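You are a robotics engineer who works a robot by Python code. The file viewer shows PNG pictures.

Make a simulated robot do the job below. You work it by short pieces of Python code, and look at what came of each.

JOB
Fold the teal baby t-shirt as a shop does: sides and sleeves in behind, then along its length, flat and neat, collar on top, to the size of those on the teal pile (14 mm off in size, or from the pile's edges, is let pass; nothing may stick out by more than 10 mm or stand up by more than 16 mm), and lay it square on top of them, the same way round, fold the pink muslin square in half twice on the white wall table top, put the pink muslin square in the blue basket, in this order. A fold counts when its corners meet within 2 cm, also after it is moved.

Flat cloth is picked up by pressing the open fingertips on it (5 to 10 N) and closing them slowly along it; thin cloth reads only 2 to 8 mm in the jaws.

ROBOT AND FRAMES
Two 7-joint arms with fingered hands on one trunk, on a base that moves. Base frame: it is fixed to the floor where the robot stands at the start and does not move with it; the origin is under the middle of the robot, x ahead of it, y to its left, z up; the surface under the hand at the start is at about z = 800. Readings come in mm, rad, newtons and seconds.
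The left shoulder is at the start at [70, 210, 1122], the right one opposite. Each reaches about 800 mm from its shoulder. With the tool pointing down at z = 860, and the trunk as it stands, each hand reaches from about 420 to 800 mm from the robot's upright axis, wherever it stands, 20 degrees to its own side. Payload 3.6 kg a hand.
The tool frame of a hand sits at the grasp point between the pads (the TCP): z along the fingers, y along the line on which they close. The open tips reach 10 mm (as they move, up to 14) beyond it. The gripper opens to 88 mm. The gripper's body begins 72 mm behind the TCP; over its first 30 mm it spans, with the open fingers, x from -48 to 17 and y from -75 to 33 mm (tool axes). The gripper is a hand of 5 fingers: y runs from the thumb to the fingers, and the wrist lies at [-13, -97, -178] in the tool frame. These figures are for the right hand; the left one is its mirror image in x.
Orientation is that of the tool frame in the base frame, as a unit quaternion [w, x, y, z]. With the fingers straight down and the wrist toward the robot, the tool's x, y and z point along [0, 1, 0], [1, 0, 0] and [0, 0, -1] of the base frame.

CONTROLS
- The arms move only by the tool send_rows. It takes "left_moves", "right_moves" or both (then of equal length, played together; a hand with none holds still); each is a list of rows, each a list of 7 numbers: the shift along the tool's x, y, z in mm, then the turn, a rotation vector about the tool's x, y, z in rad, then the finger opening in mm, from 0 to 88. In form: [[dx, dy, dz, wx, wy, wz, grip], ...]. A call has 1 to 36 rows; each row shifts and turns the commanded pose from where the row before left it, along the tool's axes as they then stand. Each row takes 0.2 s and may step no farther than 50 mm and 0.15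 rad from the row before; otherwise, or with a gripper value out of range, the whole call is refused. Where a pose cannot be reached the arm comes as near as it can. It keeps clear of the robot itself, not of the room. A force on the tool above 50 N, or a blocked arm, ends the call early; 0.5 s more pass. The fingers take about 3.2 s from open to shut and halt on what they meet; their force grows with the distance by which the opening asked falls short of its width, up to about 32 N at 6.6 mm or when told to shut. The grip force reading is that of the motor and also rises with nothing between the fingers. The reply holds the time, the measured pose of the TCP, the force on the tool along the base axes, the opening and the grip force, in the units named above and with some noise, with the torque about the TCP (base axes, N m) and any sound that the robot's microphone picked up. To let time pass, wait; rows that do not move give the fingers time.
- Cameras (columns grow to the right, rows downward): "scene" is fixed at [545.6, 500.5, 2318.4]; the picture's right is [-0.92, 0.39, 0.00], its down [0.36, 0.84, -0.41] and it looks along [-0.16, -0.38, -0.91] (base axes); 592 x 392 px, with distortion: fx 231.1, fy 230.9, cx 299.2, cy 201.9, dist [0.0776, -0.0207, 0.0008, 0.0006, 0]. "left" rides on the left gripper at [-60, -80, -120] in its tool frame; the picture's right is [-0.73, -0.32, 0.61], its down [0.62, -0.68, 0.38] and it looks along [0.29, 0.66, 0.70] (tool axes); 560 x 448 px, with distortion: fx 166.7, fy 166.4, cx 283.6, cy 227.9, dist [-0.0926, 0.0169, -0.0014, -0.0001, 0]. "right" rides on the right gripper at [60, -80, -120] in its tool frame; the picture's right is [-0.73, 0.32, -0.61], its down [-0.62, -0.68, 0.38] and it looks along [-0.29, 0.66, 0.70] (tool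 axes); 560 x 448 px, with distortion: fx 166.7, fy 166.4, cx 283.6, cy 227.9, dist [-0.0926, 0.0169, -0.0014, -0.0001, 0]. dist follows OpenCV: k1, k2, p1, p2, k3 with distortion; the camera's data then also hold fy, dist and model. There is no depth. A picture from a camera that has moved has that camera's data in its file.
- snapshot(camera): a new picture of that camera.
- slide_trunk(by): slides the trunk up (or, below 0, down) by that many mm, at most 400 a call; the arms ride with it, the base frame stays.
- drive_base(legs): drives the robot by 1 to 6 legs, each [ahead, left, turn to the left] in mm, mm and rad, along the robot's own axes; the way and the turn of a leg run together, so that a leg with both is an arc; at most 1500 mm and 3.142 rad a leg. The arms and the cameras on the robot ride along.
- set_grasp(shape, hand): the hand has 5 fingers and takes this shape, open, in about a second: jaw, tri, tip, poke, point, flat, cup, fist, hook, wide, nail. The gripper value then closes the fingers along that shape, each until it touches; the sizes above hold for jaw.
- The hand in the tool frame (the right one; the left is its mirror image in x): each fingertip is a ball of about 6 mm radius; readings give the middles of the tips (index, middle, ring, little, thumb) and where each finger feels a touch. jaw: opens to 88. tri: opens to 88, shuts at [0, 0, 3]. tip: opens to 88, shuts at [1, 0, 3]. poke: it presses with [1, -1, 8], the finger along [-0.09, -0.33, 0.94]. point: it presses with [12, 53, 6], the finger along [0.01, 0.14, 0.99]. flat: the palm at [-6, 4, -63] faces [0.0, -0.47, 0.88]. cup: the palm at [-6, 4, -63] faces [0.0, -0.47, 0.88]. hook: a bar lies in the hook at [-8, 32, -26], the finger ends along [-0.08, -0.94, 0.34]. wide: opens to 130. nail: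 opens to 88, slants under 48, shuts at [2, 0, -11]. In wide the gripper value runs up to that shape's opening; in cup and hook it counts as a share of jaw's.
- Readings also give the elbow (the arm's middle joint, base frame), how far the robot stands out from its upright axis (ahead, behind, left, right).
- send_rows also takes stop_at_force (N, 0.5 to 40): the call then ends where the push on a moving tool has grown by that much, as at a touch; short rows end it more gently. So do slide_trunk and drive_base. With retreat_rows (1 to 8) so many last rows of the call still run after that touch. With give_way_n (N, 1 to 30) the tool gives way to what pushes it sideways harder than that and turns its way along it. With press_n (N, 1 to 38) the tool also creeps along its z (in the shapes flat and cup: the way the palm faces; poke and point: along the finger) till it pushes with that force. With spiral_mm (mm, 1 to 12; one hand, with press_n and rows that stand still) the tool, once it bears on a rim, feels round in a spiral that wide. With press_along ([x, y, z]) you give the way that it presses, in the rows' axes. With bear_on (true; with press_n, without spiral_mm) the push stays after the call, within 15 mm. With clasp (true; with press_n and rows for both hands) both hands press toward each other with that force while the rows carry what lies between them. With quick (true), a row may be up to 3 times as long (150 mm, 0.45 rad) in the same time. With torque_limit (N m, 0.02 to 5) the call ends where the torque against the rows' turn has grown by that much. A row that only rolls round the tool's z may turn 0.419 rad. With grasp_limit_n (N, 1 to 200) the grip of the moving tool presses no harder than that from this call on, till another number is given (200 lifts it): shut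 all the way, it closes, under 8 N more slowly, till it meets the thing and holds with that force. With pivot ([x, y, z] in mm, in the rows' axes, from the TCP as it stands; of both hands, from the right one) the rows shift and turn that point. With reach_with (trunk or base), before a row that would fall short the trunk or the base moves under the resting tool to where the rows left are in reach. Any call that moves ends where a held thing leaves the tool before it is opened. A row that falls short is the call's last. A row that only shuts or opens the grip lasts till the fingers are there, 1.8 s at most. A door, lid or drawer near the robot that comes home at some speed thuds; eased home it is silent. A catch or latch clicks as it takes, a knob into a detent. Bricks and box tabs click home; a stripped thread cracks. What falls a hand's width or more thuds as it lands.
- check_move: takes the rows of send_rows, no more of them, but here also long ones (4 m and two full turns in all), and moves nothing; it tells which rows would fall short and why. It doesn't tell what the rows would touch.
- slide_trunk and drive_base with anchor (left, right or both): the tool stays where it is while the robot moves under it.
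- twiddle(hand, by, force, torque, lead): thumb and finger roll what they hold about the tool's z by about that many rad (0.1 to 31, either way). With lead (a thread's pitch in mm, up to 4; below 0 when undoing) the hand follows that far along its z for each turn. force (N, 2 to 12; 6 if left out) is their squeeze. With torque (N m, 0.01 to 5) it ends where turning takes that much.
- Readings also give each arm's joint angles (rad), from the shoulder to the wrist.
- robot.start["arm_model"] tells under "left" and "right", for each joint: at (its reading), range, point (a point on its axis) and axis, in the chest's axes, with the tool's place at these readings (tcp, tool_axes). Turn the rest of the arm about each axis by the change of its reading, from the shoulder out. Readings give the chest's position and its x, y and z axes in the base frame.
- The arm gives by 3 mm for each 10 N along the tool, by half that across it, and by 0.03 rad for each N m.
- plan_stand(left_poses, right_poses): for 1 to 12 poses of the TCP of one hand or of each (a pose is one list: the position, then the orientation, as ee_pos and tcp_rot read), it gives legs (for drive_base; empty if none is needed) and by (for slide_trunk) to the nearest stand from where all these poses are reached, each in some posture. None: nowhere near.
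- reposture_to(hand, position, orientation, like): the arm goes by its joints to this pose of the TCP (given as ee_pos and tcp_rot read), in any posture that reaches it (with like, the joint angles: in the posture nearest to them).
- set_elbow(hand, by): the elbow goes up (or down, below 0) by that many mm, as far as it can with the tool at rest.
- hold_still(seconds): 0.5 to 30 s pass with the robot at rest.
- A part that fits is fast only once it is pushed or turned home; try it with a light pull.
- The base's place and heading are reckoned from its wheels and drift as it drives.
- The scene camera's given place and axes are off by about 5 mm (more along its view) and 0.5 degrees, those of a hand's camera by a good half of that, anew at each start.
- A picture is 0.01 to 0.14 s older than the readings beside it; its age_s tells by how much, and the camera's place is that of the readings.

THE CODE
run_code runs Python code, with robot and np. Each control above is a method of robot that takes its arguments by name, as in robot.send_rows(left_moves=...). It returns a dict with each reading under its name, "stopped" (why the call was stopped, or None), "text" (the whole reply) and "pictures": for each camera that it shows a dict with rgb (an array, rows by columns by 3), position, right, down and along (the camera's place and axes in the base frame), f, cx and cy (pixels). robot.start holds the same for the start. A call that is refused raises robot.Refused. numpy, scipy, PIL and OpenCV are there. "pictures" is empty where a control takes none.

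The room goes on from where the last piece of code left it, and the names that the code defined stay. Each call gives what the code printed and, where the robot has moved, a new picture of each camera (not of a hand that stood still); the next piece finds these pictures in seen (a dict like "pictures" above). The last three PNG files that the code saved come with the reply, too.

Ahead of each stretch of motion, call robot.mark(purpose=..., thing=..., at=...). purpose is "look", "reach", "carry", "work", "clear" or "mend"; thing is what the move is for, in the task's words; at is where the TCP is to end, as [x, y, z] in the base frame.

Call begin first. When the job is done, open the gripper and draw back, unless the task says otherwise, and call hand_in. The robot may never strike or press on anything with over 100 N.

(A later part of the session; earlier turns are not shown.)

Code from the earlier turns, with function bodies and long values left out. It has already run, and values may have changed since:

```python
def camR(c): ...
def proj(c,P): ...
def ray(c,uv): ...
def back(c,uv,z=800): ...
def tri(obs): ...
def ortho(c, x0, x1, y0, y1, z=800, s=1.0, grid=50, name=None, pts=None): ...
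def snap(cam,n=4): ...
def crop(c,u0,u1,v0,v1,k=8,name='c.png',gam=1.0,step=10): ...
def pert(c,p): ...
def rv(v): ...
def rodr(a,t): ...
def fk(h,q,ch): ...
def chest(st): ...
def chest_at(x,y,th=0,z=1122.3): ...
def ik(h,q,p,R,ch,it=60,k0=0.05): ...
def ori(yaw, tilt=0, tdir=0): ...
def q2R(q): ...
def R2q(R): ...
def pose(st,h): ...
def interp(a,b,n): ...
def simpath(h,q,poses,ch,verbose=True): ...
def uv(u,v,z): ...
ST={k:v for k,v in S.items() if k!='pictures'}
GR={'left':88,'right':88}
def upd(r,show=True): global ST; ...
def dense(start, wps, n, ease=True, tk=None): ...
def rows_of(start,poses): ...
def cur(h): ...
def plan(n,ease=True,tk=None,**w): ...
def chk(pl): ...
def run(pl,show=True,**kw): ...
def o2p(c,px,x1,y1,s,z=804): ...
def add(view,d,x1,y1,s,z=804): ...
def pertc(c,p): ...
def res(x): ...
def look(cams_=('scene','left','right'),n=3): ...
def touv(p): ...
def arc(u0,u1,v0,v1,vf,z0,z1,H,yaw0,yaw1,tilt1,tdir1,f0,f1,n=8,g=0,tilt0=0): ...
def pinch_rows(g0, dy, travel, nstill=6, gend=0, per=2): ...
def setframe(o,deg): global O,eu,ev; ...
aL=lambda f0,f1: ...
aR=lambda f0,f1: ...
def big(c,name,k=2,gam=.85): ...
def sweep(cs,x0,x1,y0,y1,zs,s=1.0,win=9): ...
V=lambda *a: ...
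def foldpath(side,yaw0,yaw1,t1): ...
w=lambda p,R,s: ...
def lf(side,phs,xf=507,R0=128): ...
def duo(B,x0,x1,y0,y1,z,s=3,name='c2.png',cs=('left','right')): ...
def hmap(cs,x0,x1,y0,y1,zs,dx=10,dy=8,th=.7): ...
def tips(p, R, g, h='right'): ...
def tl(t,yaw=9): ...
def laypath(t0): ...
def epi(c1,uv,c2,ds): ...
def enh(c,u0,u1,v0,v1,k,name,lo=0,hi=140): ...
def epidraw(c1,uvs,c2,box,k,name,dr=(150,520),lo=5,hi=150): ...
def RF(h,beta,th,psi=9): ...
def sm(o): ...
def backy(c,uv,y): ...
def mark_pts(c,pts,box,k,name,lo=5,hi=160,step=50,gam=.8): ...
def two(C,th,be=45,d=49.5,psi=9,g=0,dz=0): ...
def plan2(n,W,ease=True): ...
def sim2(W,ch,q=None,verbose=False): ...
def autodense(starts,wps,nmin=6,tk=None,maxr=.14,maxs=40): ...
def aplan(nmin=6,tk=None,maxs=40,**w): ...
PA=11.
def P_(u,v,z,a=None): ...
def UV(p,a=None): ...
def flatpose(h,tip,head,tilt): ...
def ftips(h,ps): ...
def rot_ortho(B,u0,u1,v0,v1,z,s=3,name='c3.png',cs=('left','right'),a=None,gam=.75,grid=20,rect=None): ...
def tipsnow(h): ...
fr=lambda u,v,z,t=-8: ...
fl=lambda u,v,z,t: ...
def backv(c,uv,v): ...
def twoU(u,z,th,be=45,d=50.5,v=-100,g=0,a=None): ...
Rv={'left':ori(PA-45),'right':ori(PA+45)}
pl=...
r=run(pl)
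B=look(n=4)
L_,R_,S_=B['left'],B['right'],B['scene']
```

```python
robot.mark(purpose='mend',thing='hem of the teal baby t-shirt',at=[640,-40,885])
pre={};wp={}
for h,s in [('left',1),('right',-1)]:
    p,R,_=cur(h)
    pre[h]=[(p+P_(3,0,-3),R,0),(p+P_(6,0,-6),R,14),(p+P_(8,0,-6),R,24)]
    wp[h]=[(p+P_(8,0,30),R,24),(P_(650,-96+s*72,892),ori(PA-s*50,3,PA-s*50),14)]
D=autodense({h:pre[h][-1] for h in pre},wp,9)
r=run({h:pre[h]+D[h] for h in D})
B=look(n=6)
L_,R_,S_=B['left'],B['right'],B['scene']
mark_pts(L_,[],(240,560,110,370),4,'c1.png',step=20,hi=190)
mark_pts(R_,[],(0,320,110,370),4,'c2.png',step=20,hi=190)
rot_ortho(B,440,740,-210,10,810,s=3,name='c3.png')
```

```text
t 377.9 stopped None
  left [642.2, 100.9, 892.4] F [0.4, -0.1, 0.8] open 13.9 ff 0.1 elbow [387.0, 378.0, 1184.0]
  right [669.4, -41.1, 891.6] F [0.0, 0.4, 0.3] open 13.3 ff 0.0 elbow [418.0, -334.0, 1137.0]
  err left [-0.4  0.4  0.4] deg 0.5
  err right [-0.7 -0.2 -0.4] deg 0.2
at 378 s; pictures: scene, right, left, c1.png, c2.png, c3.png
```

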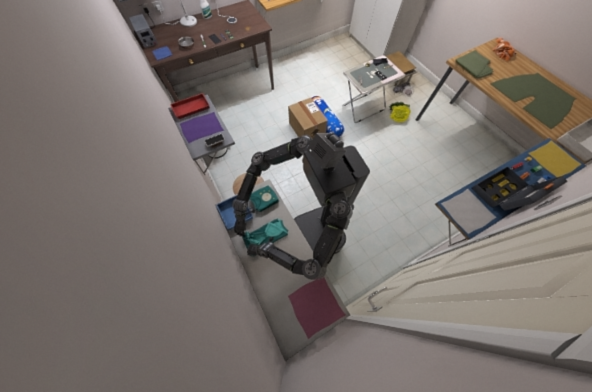

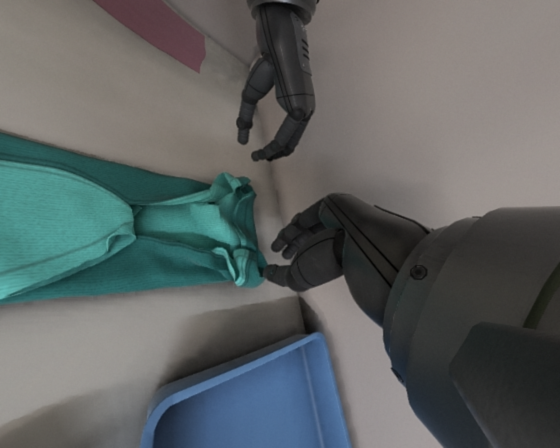

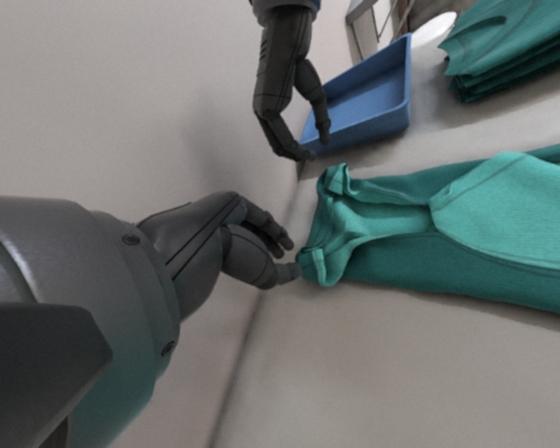

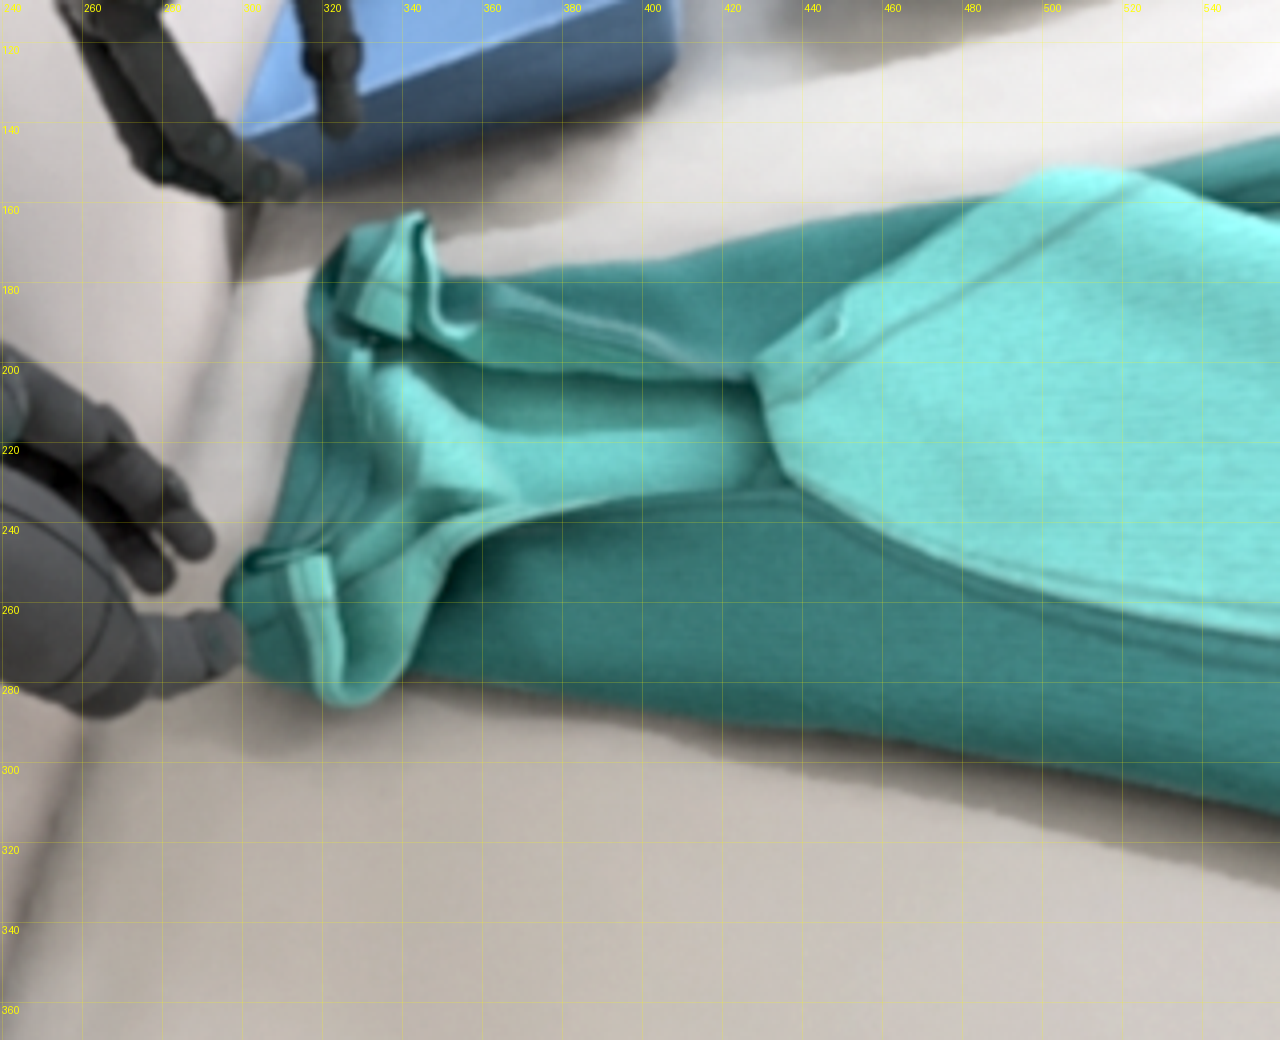

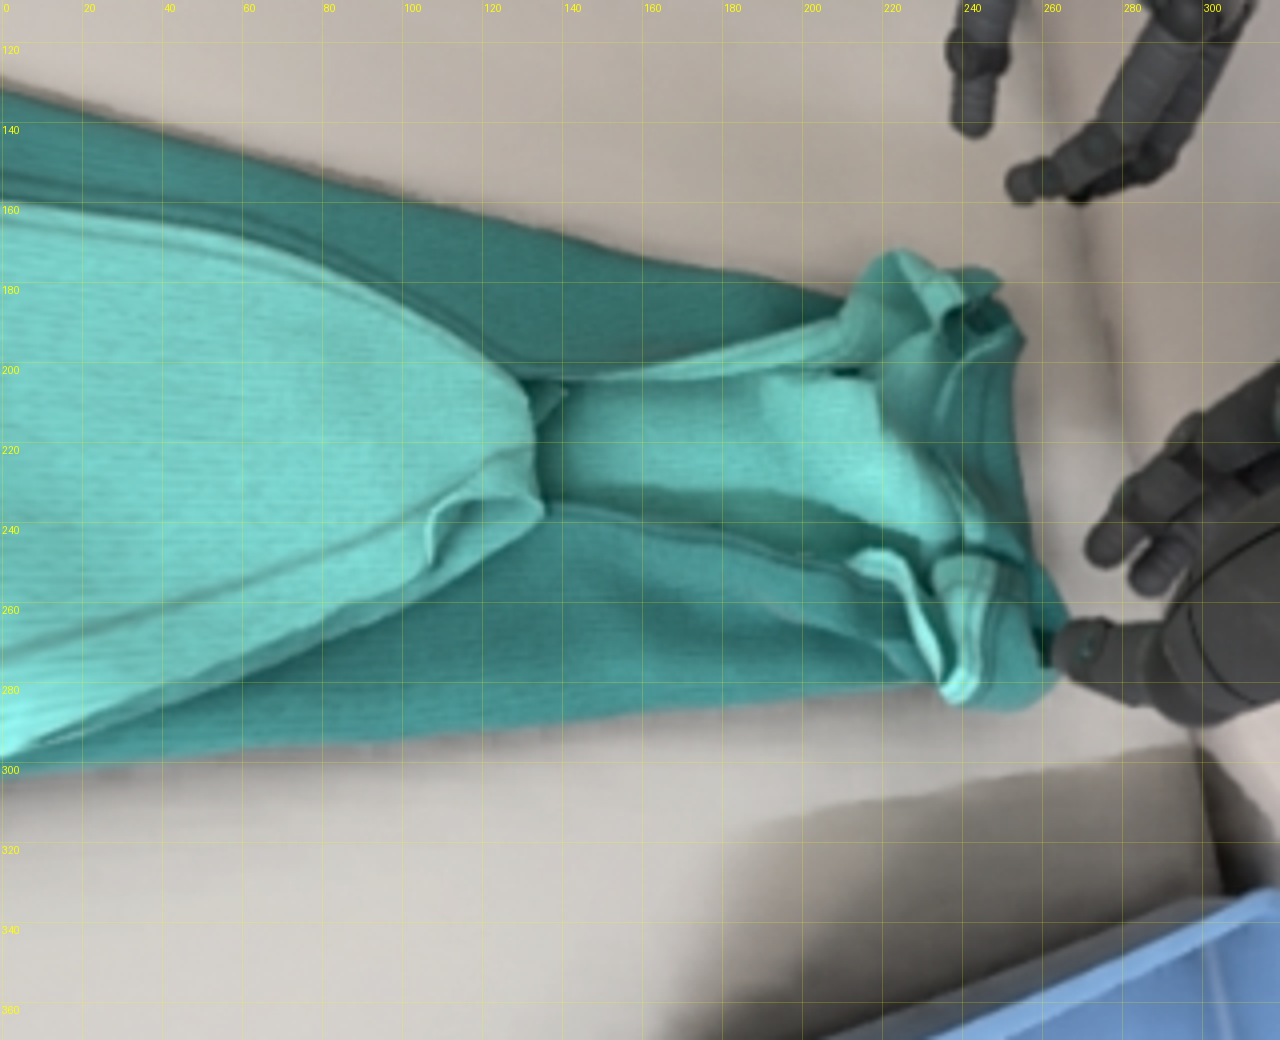

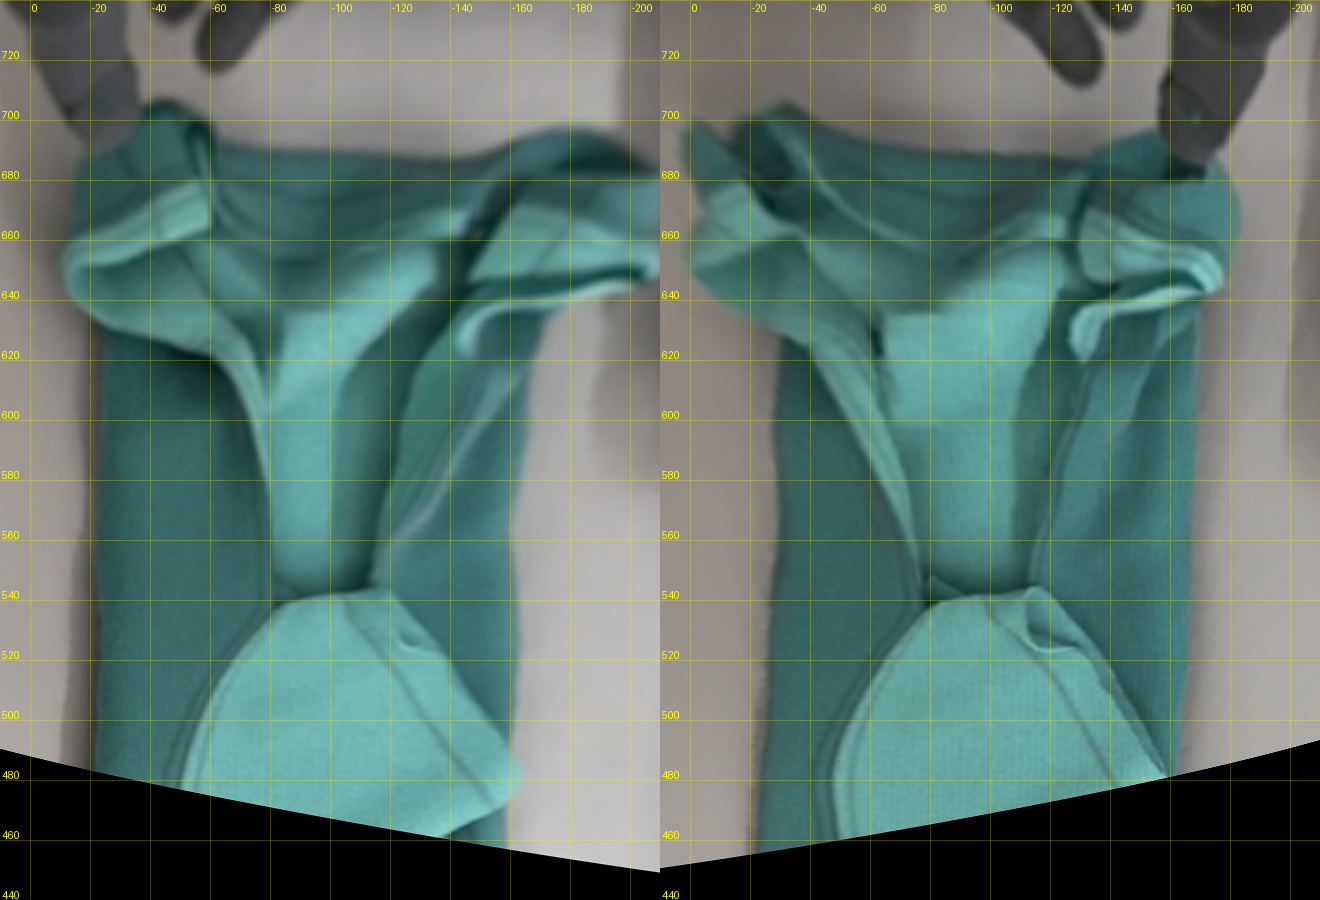

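```python
robot.mark(purpose='mend',thing='hem of the teal baby t-shirt',at=[715,0,820])
Rb={'left':ori(PA-38,14,PA),'right':ori(PA+38,14,PA)}
st=aplan(8,left=[(P_(590,-48,860),Rb['left'],0),(P_(582,-52,824),Rb['left'],0)],right=[(P_(590,-142,860),Rb['right'],0),(P_(582,-140,826),Rb['right'],0)])
sk={'left':dense(st['left'][-1],[(P_(610,-53,818),Rb['left'],0),(P_(680,-56,818),Rb['left'],0),(P_(718,-57,818),Rb['left'],0)],17,False),
    'right':dense(st['right'][-1],[(P_(610,-138,819),Rb['right'],0),(P_(675,-135,818),Rb['right'],0),(P_(708,-134,818),Rb['right'],0)],17,False)}
W={h:st[h]+sk[h] for h in st}
for h in W: print(h,tips(*W[h][-1],h).round().tolist())
chk(W)
```

```text
left [[720.0, 74.0, 815.0], [725.0, 86.0, 817.0], [732.0, 98.0, 822.0], [736.0, 108.0, 835.0], [710.0, 84.0, 815.0]]
right [[722.0, 11.0, 815.0], [732.0, 3.0, 817.0], [742.0, -6.0, 822.0], [749.0, -14.0, 835.0], [717.0, -2.0, 815.0]]
left_moves max step 20.1 rot 0.080
right_moves max step 19.8 rot 0.080
every row is in reach
left fingertips at the last pose, as now bent (base frame): [[726.0, 70.0, 818.0], [732.0, 82.0, 819.0], [738.0, 94.0, 824.0], [742.0, 105.0, 837.0], [705.0, 86.0, 814.0]]
right fingertips at the last pose, as now bent (base frame): [[725.0, 16.0, 817.0], [736.0, 7.0, 819.0], [746.0, -2.0, 824.0], [755.0, -9.0, 836.0], [712.0, -7.0, 813.0]]
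at 378 s; pictures: scene
```

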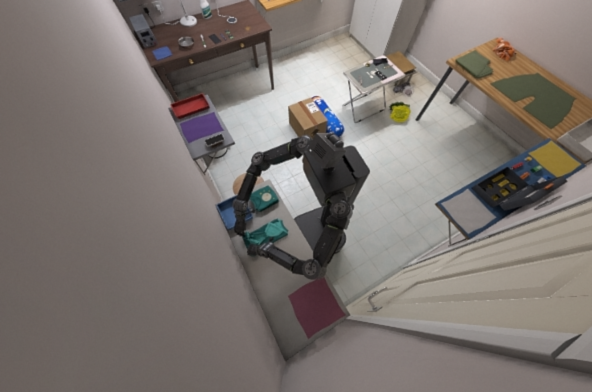

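```python
wl=back(L_,[(262,292),(228,395),(296,185)],800); wr=back(R_,[(297,295),(272,165),(251,60)],800); print(wl.round(),wr.round())
if wl[:,0].min()>735:
    r=run(st)
    sk={'left':dense(cur('left'),[(P_(610,-53,818),Rb['left'],0),(P_(680,-56,818),Rb['left'],0),(P_(716,-57,818),Rb['left'],0)],14,False),
    'right':dense(cur('right'),[(P_(610,-138,819),Rb['right'],0),(P_(675,-135,818),Rb['right'],0),(P_(707,-134,818),Rb['right'],0)],14,False)}
    r=run(sk,stop_at_force=8)
    B=look(n=4)
    L_,R_,S_=B['left'],B['right'],B['scene']
    rot_ortho(B,520,760,-210,10,808,s=3,name='c3.png')
```

```text
[[749. 165. 800.]
 [729. 327. 800.]
 [779. -51. 800.]] [[775. -63. 800.]
 [751. 219. 800.]
 [694. 812. 800.]]
at 378 s; pictures: none, as the robot has not moved
```

```python
robot.mark(purpose='mend',thing='hem of the teal baby t-shirt',at=[715,0,820])
r=run(st)
sk={'left':dense(cur('left'),[(P_(610,-53,818),Rb['left'],0),(P_(680,-56,818),Rb['left'],0),(P_(716,-57,818),Rb['left'],0)],16,False),
'right':dense(cur('right'),[(P_(610,-138,819),Rb['right'],0),(P_(675,-135,818),Rb['right'],0),(P_(707,-134,818),Rb['right'],0)],16,False)}
r=run(sk)
B=look(n=4)
L_,R_,S_=B['left'],B['right'],B['scene']
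rot_ortho(B,520,760,-210,10,808,s=3,name='c3.png')
```

```text
t 380.8 stopped None
  left [581.0, 59.5, 824.2] F [0.3, -0.1, 1.8] open 0.0 ff 12.3 elbow [340.0, 353.0, 1089.0]
  right [598.2, -27.2, 826.0] F [0.5, 0.2, 0.5] open 0.0 ff 11.8 elbow [347.0, -352.0, 1063.0]
  err left [-0.2 -0.5  0.2] deg 0.5
  err right [ 0.2 -0.8  0. ] deg 0.2
t 385.3 stopped None
  left [714.6, 81.4, 817.9] F [-0.4, -0.9, 1.6] open 0.0 ff 11.6 elbow [398.0, 299.0, 1114.9]
  right [720.2, 3.6, 818.5] F [-0.6, -0.2, 0.7] open 0.0 ff 12.0 elbow [422.0, -250.0, 1113.0]
  err left [ 0.9  0.7 -0.1] deg 0.4
  err right [0.6 0.2 0.5] deg 0.2
at 385 s; pictures: scene, right, left, c3.png
```

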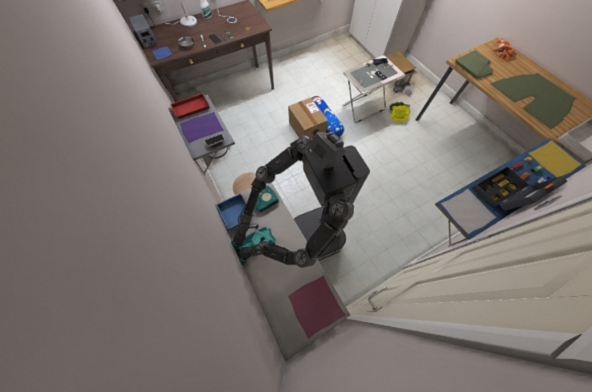

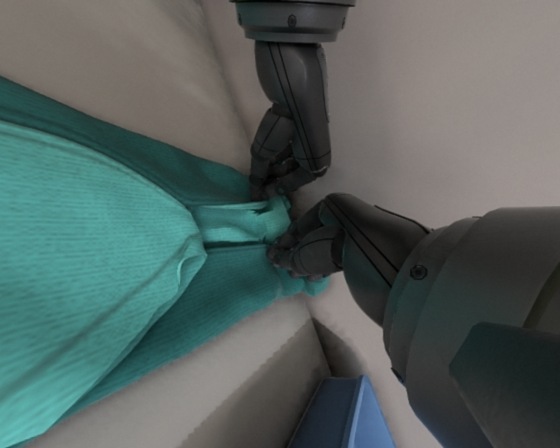

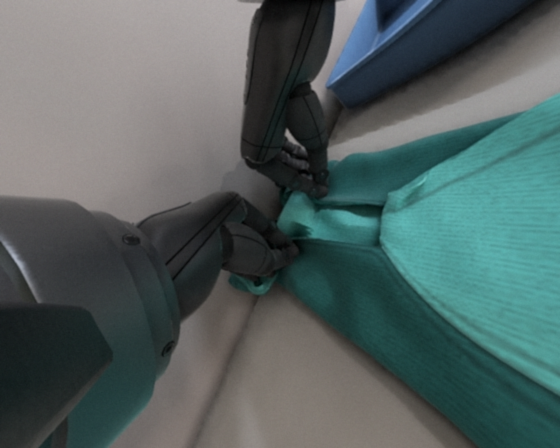

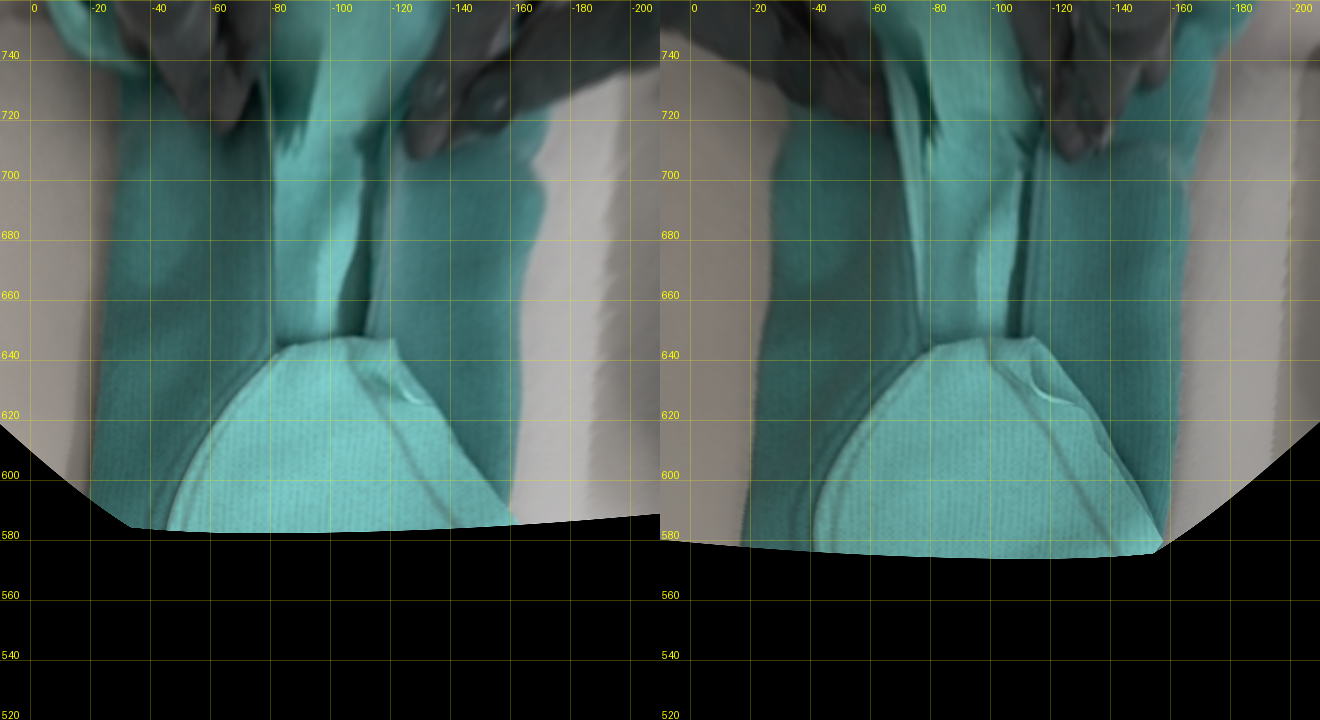

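```python
robot.mark(purpose='mend',thing='collar of the teal baby t-shirt',at=[520,10,850])
Rc=ori(PA+88,0,0)
pl=aplan(14,left=[(P_(700,-52,852),Rb['left'],0),(P_(600,-50,880),ori(PA-45),0),(P_(520,-80,862),ori(PA-45),0)],
         right=[(P_(700,-134,845),Rb['right'],10),(P_(688,-112,852),ori(PA+70,4,PA),50),(P_(690,-97,835),Rc,68)])
chk(pl)
r=run(pl)
B=look(n=5)
L_,R_,S_=B['left'],B['right'],B['scene']
rot_ortho(B,440,790,-200,10,808,s=3,name='c3.png')
big(R_,'c2.png')
```

```text
left_moves max step 25.9 rot 0.063
right_moves max step 10.8 rot 0.135
right hand would fall short: row 10, 11, 12 (row 10: the arm is stretched; short by 6.0 mm and 0.087 rad; the last pose is in reach with the trunk moved by -150.0 mm; with reach_with the robot looks for a place from which the rows are in reach)
left fingertips at the last pose, as now bent (base frame): [[525.0, 12.0, 857.0], [533.0, 26.0, 858.0], [537.0, 39.0, 861.0], [545.0, 49.0, 871.0], [527.0, 19.0, 860.0]]
right fingertips at the last pose, as now bent (base frame): [[689.0, 38.0, 832.0], [705.0, 41.0, 832.0], [718.0, 39.0, 835.0], [731.0, 42.0, 846.0], [696.0, 38.0, 833.0]]
t 388.8 stopped None
  left [564.5, 48.1, 874.5] F [0.6, -0.6, 0.6] open 0.0 ff 2.7 elbow [381.0, 364.9, 1152.0]
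  right [696.5, 25.8, 850.3] F [-0.1, 0.1, 0.4] open 59.5 ff 0.0 elbow [434.0, -154.0, 1151.0]
  err left [38.8 27.4 12.5] deg 0.5
  err right [  0.7 -10.6  15.3] deg 14.7
at 389 s; pictures: scene, right, left, c3.png, c2.png
```

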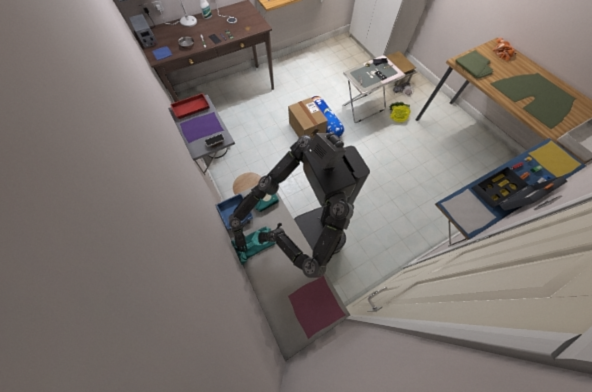

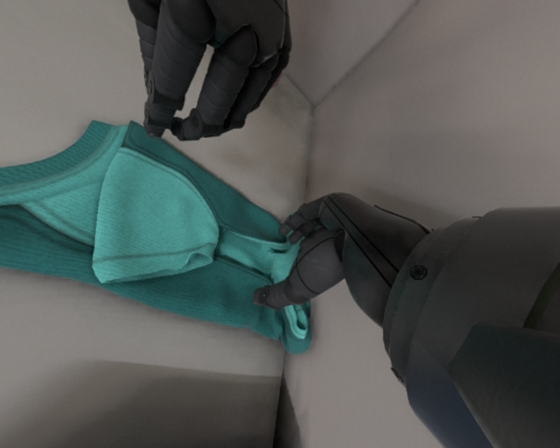

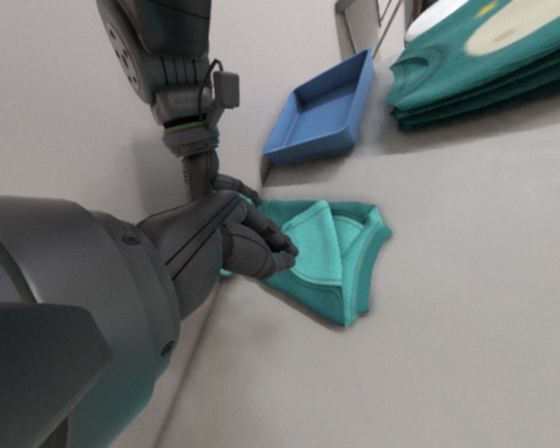

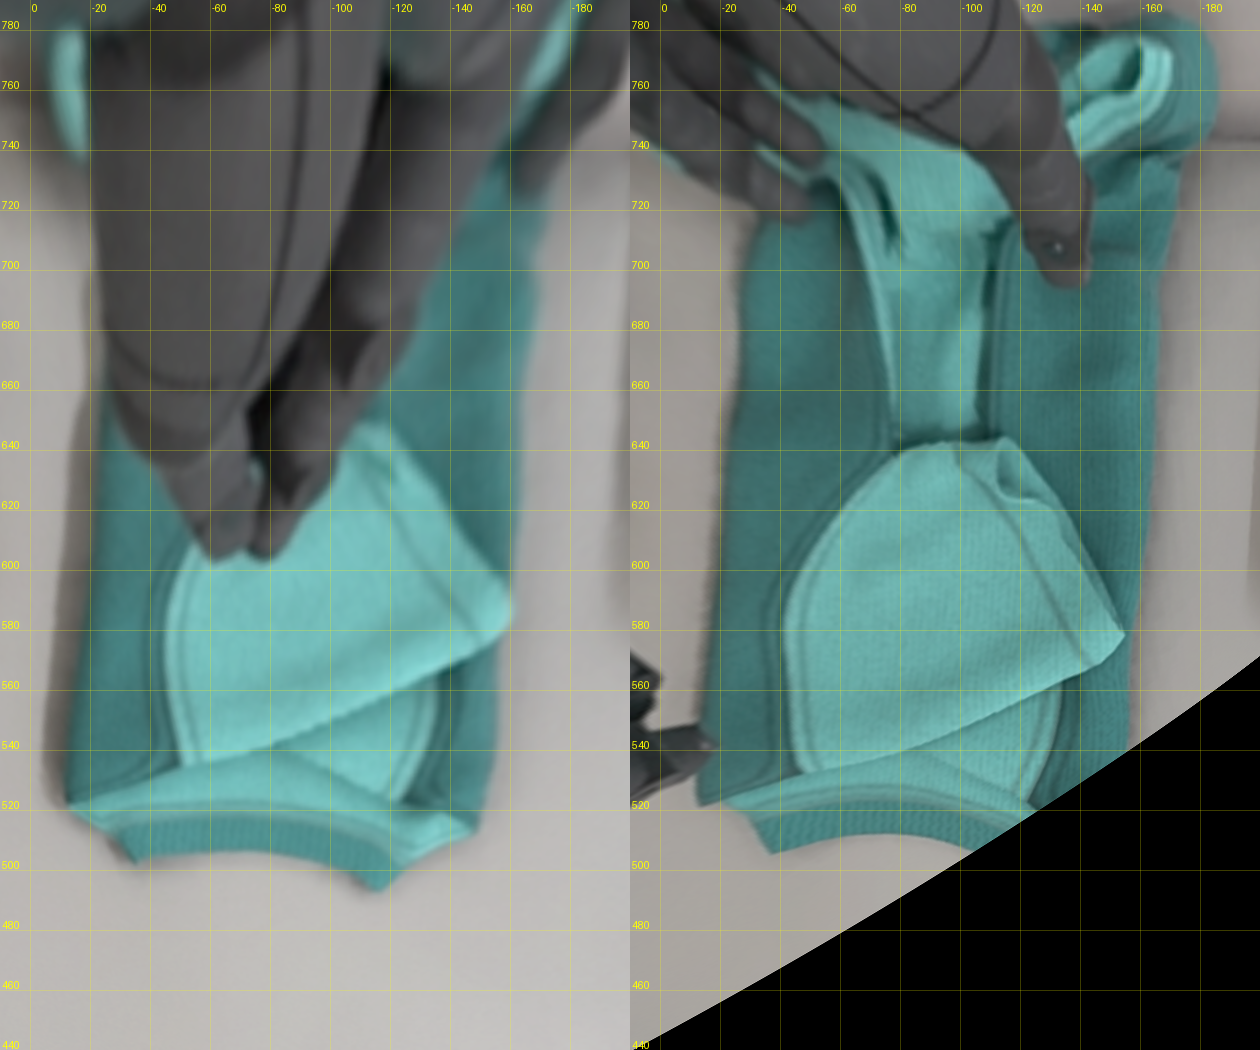

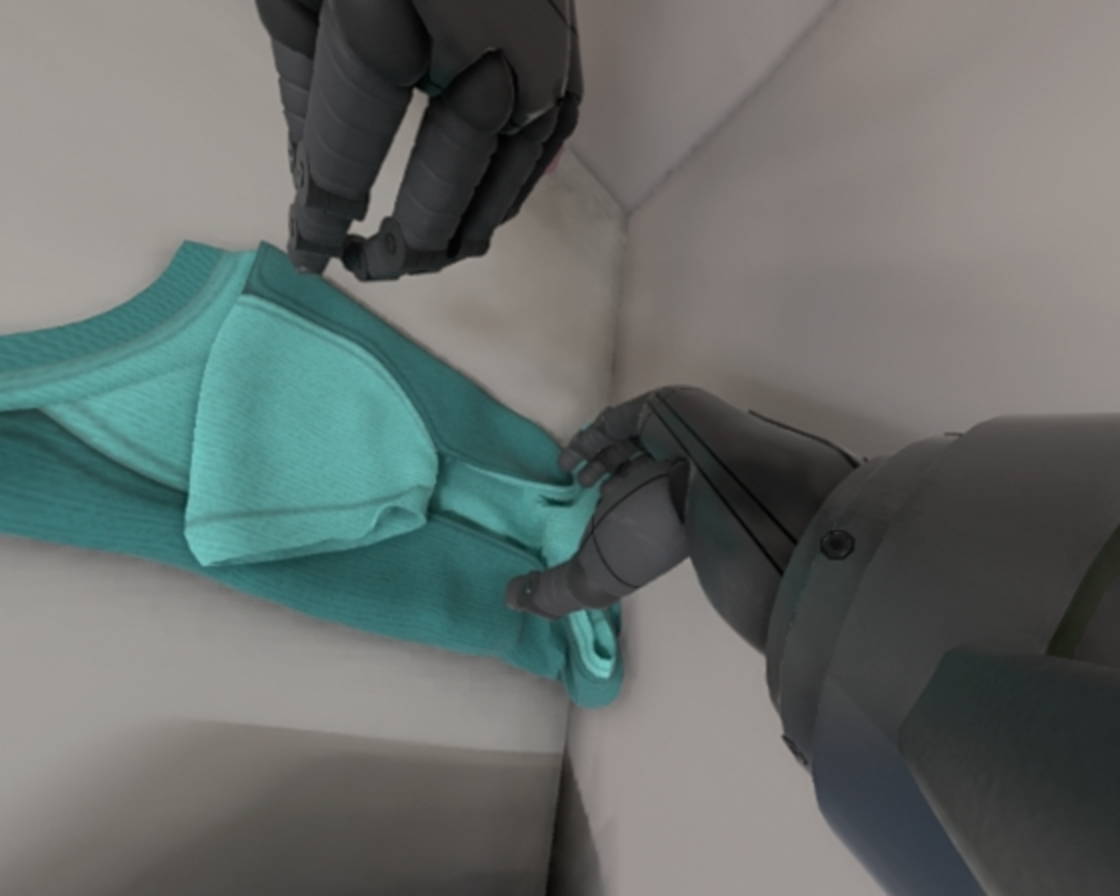

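```python
GR['right']=59.
r=upd(robot.slide_trunk(by=-110,anchor='both'))
print(ST['chest position'])
Rl_=ori(PA-45)
pl=aplan(8,left=[(P_(535,-80,850),Rl_,0),(P_(526,-82,819),Rl_,0)],right=[(P_(692,-98,836),ori(PA+86),68),(P_(693,-97,818),ori(PA+86),68)])
chk(pl)
```

```text
t 391.0 stopped None
  left [564.4, 47.9, 875.2] F [0.1, -0.2, 0.7] open 0.0 ff 3.3 elbow [391.0, 384.0, 1098.0]
  right [695.1, 25.1, 851.9] F [-0.6, 0.2, 0.2] open 59.5 ff 0.1 elbow [460.0, -255.0, 1085.0]
[99.1, -21.4, 1172.1]
left_moves max step 14.8 rot 0.003
right_moves max step 8.6 rot 0.063
right hand would fall short: row 6, 8 (row 6: the arm is stretched; short by 6.0 mm and 0.0 rad; the last pose is in reach with the trunk moved by -50.0 mm; with reach_with the robot looks for a place from which the rows are in reach)
left fingertips at the last pose, as now bent (base frame): [[532.0, 13.0, 815.0], [539.0, 26.0, 816.0], [548.0, 37.0, 819.0], [556.0, 47.0, 829.0], [531.0, 22.0, 817.0]]
right fingertips at the last pose, as now bent (base frame): [[690.0, 70.0, 813.0], [704.0, 72.0, 814.0], [717.0, 75.0, 817.0], [729.0, 74.0, 827.0], [704.0, -1.0, 814.0]]
at 391 s; pictures: scene
```

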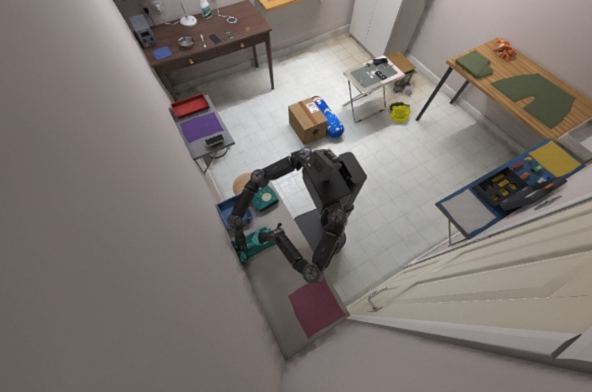

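```python
Rr_=ori(PA+84,10,PA)
pl=aplan(8,left=[(P_(535,-80,850),Rl_,0),(P_(526,-82,819),Rl_,0)],right=[(P_(692,-98,836),Rr_,68),(P_(693,-97,818),Rr_,68)])
ex={'left':pl['left']+dense(pl['left'][-1],[(P_(386,-78,812),ori(PA-45,-8,PA),0)],10),'right':pl['right']+[pl['right'][-1]]*10}
chk(ex)
o=simpath('left',ST['left_joint angles'],[pl['left'][-1][:2],ex['left'][-1][:2]],chest(ST))
```

```text
left_moves max step 23.9 rot 0.024
right_moves max step 8.6 rot 0.062
every row is in reach
left fingertips at the last pose, as now bent (base frame): [[393.0, -10.0, 808.0], [400.0, 3.0, 808.0], [409.0, 15.0, 809.0], [419.0, 25.0, 818.0], [393.0, -1.0, 810.0]]
right fingertips at the last pose, as now bent (base frame): [[692.0, 71.0, 813.0], [705.0, 72.0, 816.0], [718.0, 74.0, 822.0], [729.0, 73.0, 833.0], [703.0, -1.0, 813.0]]
left [532.  20. 819.] err 0.0 q [1.1, 0.7, -1.65, 2.07, 0.52, -1.02, 1.02] marg 0.39 elbow [ 391.  363. 1054.]
left [394.  -3. 812.] err 0.0 q [0.94, 0.68, -1.72, 2.37, 0.36, -1.27, 1.25] marg 0.14 elbow [ 372.  357. 1017.]
at 391 s; pictures: scene
```

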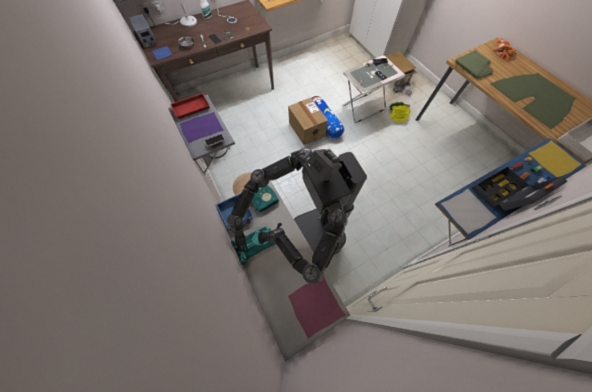

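```python
robot.mark(purpose='mend',thing='teal baby t-shirt',at=[395,0,812])
r=run(pl)
p,R,_=cur('left')
path=[(p,R,0)]*3+dense((p,R,0),[(P_(388,-77,p[2]),ori(PA-45,-5,PA),0)],20)
r=run({'left':path},press_n=4)
B=look(n=5)
L_,R_,S_=B['left'],B['right'],B['scene']
rot_ortho(B,340,760,-200,10,808,s=2.5,name='c3.png')
big(R_,'c2.png')
```

```text
t 393.2 stopped None
  left [532.3, 19.3, 818.4] F [0.3, -0.3, 0.6] open 0.0 ff 11.6 elbow [389.0, 364.0, 1055.0]
  right [698.6, 36.1, 817.3] F [-0.1, 0.3, 1.5] open 68.7 ff 0.1 elbow [454.0, -231.0, 1064.0]
  err left [ 0.3 -0.6 -0.6] deg 0.4
  err right [-0.2 -0.9 -0.7] deg 0.1
t 398.3 stopped None
  left [395.4, -1.1, 810.3] F [1.0, -0.1, 2.7] open 0.0 ff 2.5 elbow [363.0, 356.0, 1007.0]
  right [698.4, 36.0, 817.2] F [-0.1, 0.2, 1.5] open 68.7 ff 0.0 elbow [454.0, -231.0, 1063.0]
  err left [-0.2  0.5 -8.1] deg 0.4
at 398 s; pictures: scene, right, left, c3.png, c2.png
```

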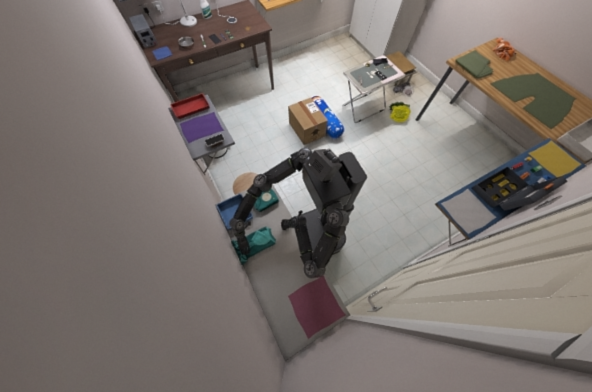

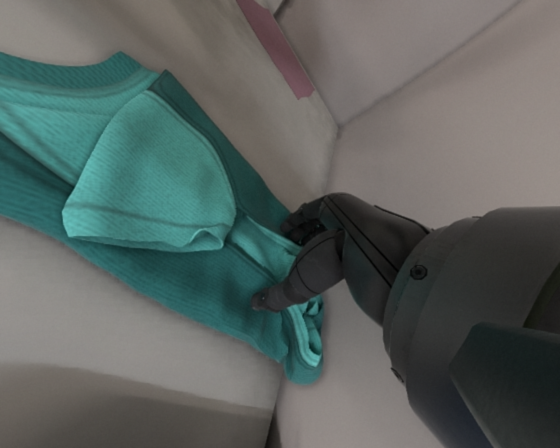

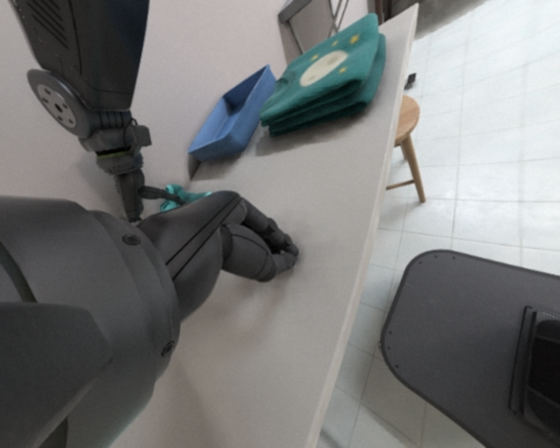

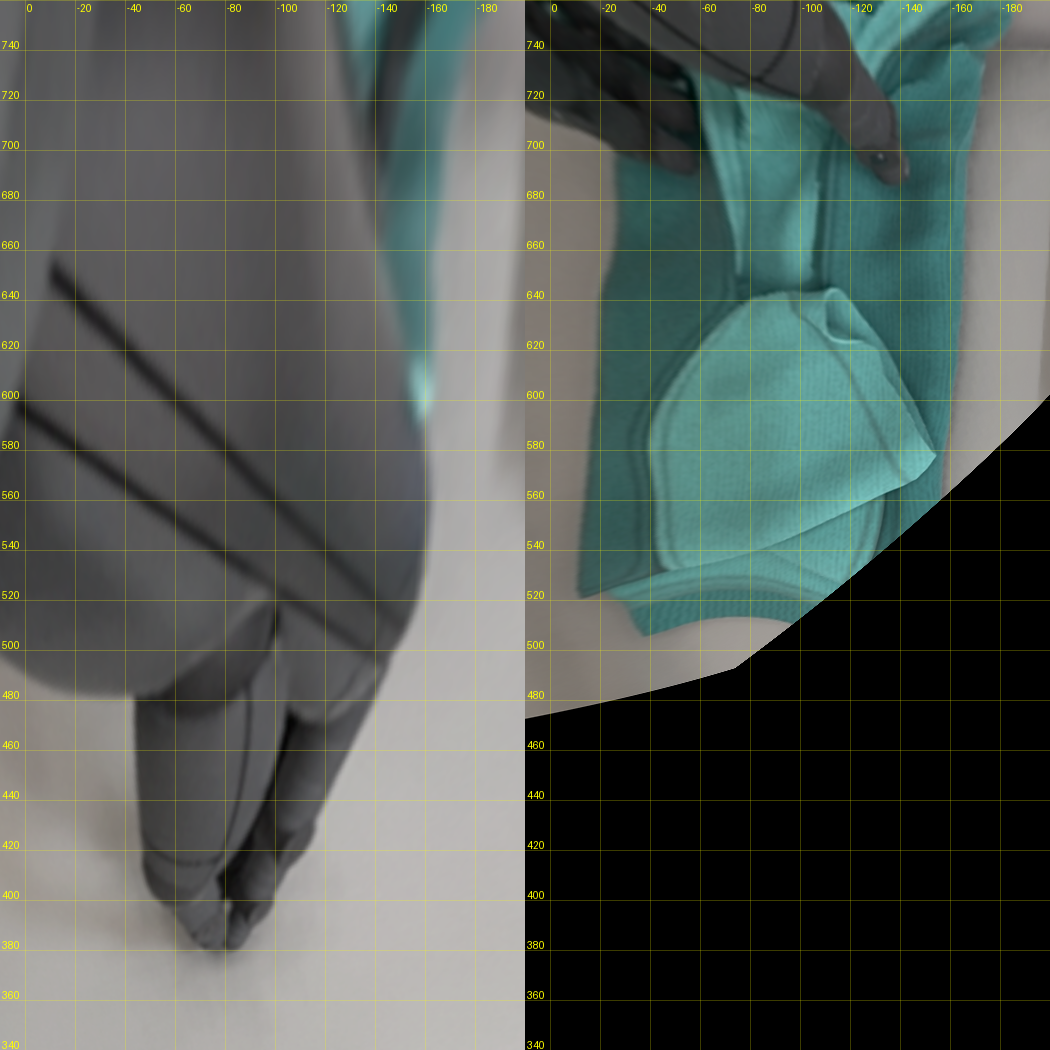

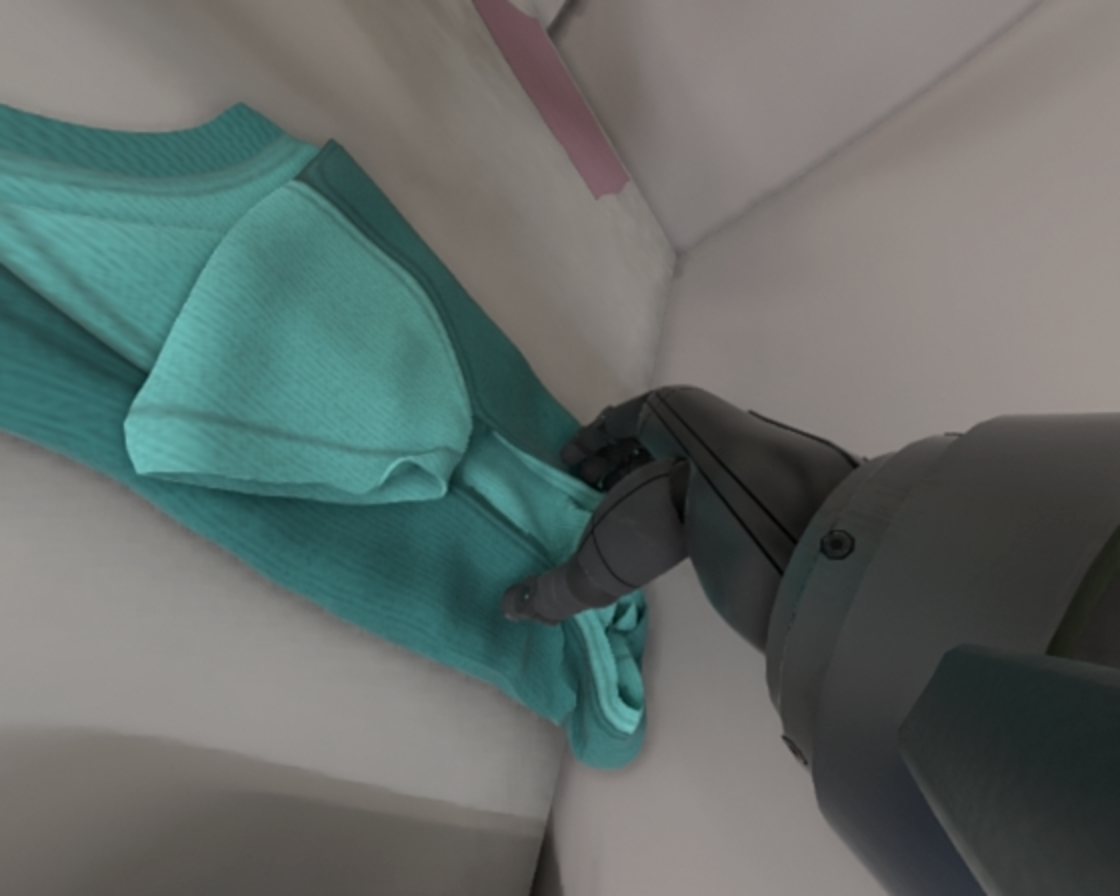

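```python
robot.mark(purpose='mend',thing='collar of the teal baby t-shirt',at=[534,20,812])
pR_=cur('right')
pl=aplan(12,left=[(P_(410,-78,838),Rl_,0),(P_(510,-81,845),Rl_,0),(P_(530,-82,814),Rl_,0)])
n=len(pl['left'])
pl['right']=dense(pR_,[(pR_[0]+V(0,0,2.5),pR_[1],68)],n)
r=run(pl)
r=upd(robot.send_rows(left_moves=[[0,0,0,0,0,0,0]]*5,press_n=6))
if ST['left_contact_force'][2]>4:
    robot.mark(purpose='mend',thing='teal baby t-shirt',at=[398,0,812])
    p,R,_=cur('left')
    r=run({'left':dense((p,R,0),[(P_(392,-77,p[2]),ori(PA-45,-5,PA),0)],20)},press_n=6)
B=look(n=5)
L_,R_,S_=B['left'],B['right'],B['scene']
rot_ortho(B,340,760,-200,10,808,s=2.5,name='c3.png',cs=('right','scene'))
big(R_,'c2.png')
```

```text
t 401.4 stopped None
  left [535.7, 20.2, 812.5] F [-0.3, -0.7, 1.0] open 0.0 ff 12.1 elbow [384.0, 363.0, 1043.0]
  right [698.8, 36.2, 819.4] F [0.1, 0.1, 0.6] open 68.7 ff 0.1 elbow [454.0, -232.0, 1064.0]
  err left [-0.2 -0.4 -1.5] deg 0.3
  err right [ 0.4  0.2 -0.3] deg 0.0
t 402.7 stopped None
  left [535.4, 19.8, 810.8] F [-0.7, -0.9, 4.7] open 0.0 ff 12.2 elbow [383.0, 362.0, 1041.0]
  right [698.6, 36.0, 819.5] F [0.1, -0.3, 0.7] open 68.7 ff 0.1 elbow [454.0, -232.0, 1064.0]
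t 407.4 stopped None
  left [399.9, -0.7, 811.1] F [1.1, -0.5, 4.4] open 0.0 ff 11.9 elbow [355.0, 358.0, 999.0]
  right [698.4, 36.4, 819.9] F [0.1, -0.1, 1.0] open 68.7 ff 0.0 elbow [455.0, -232.0, 1064.0]
  err left [0.4 0.1 0.3] deg 0.0
at 409 s; pictures: scene, left, c3.png, c2.png
```

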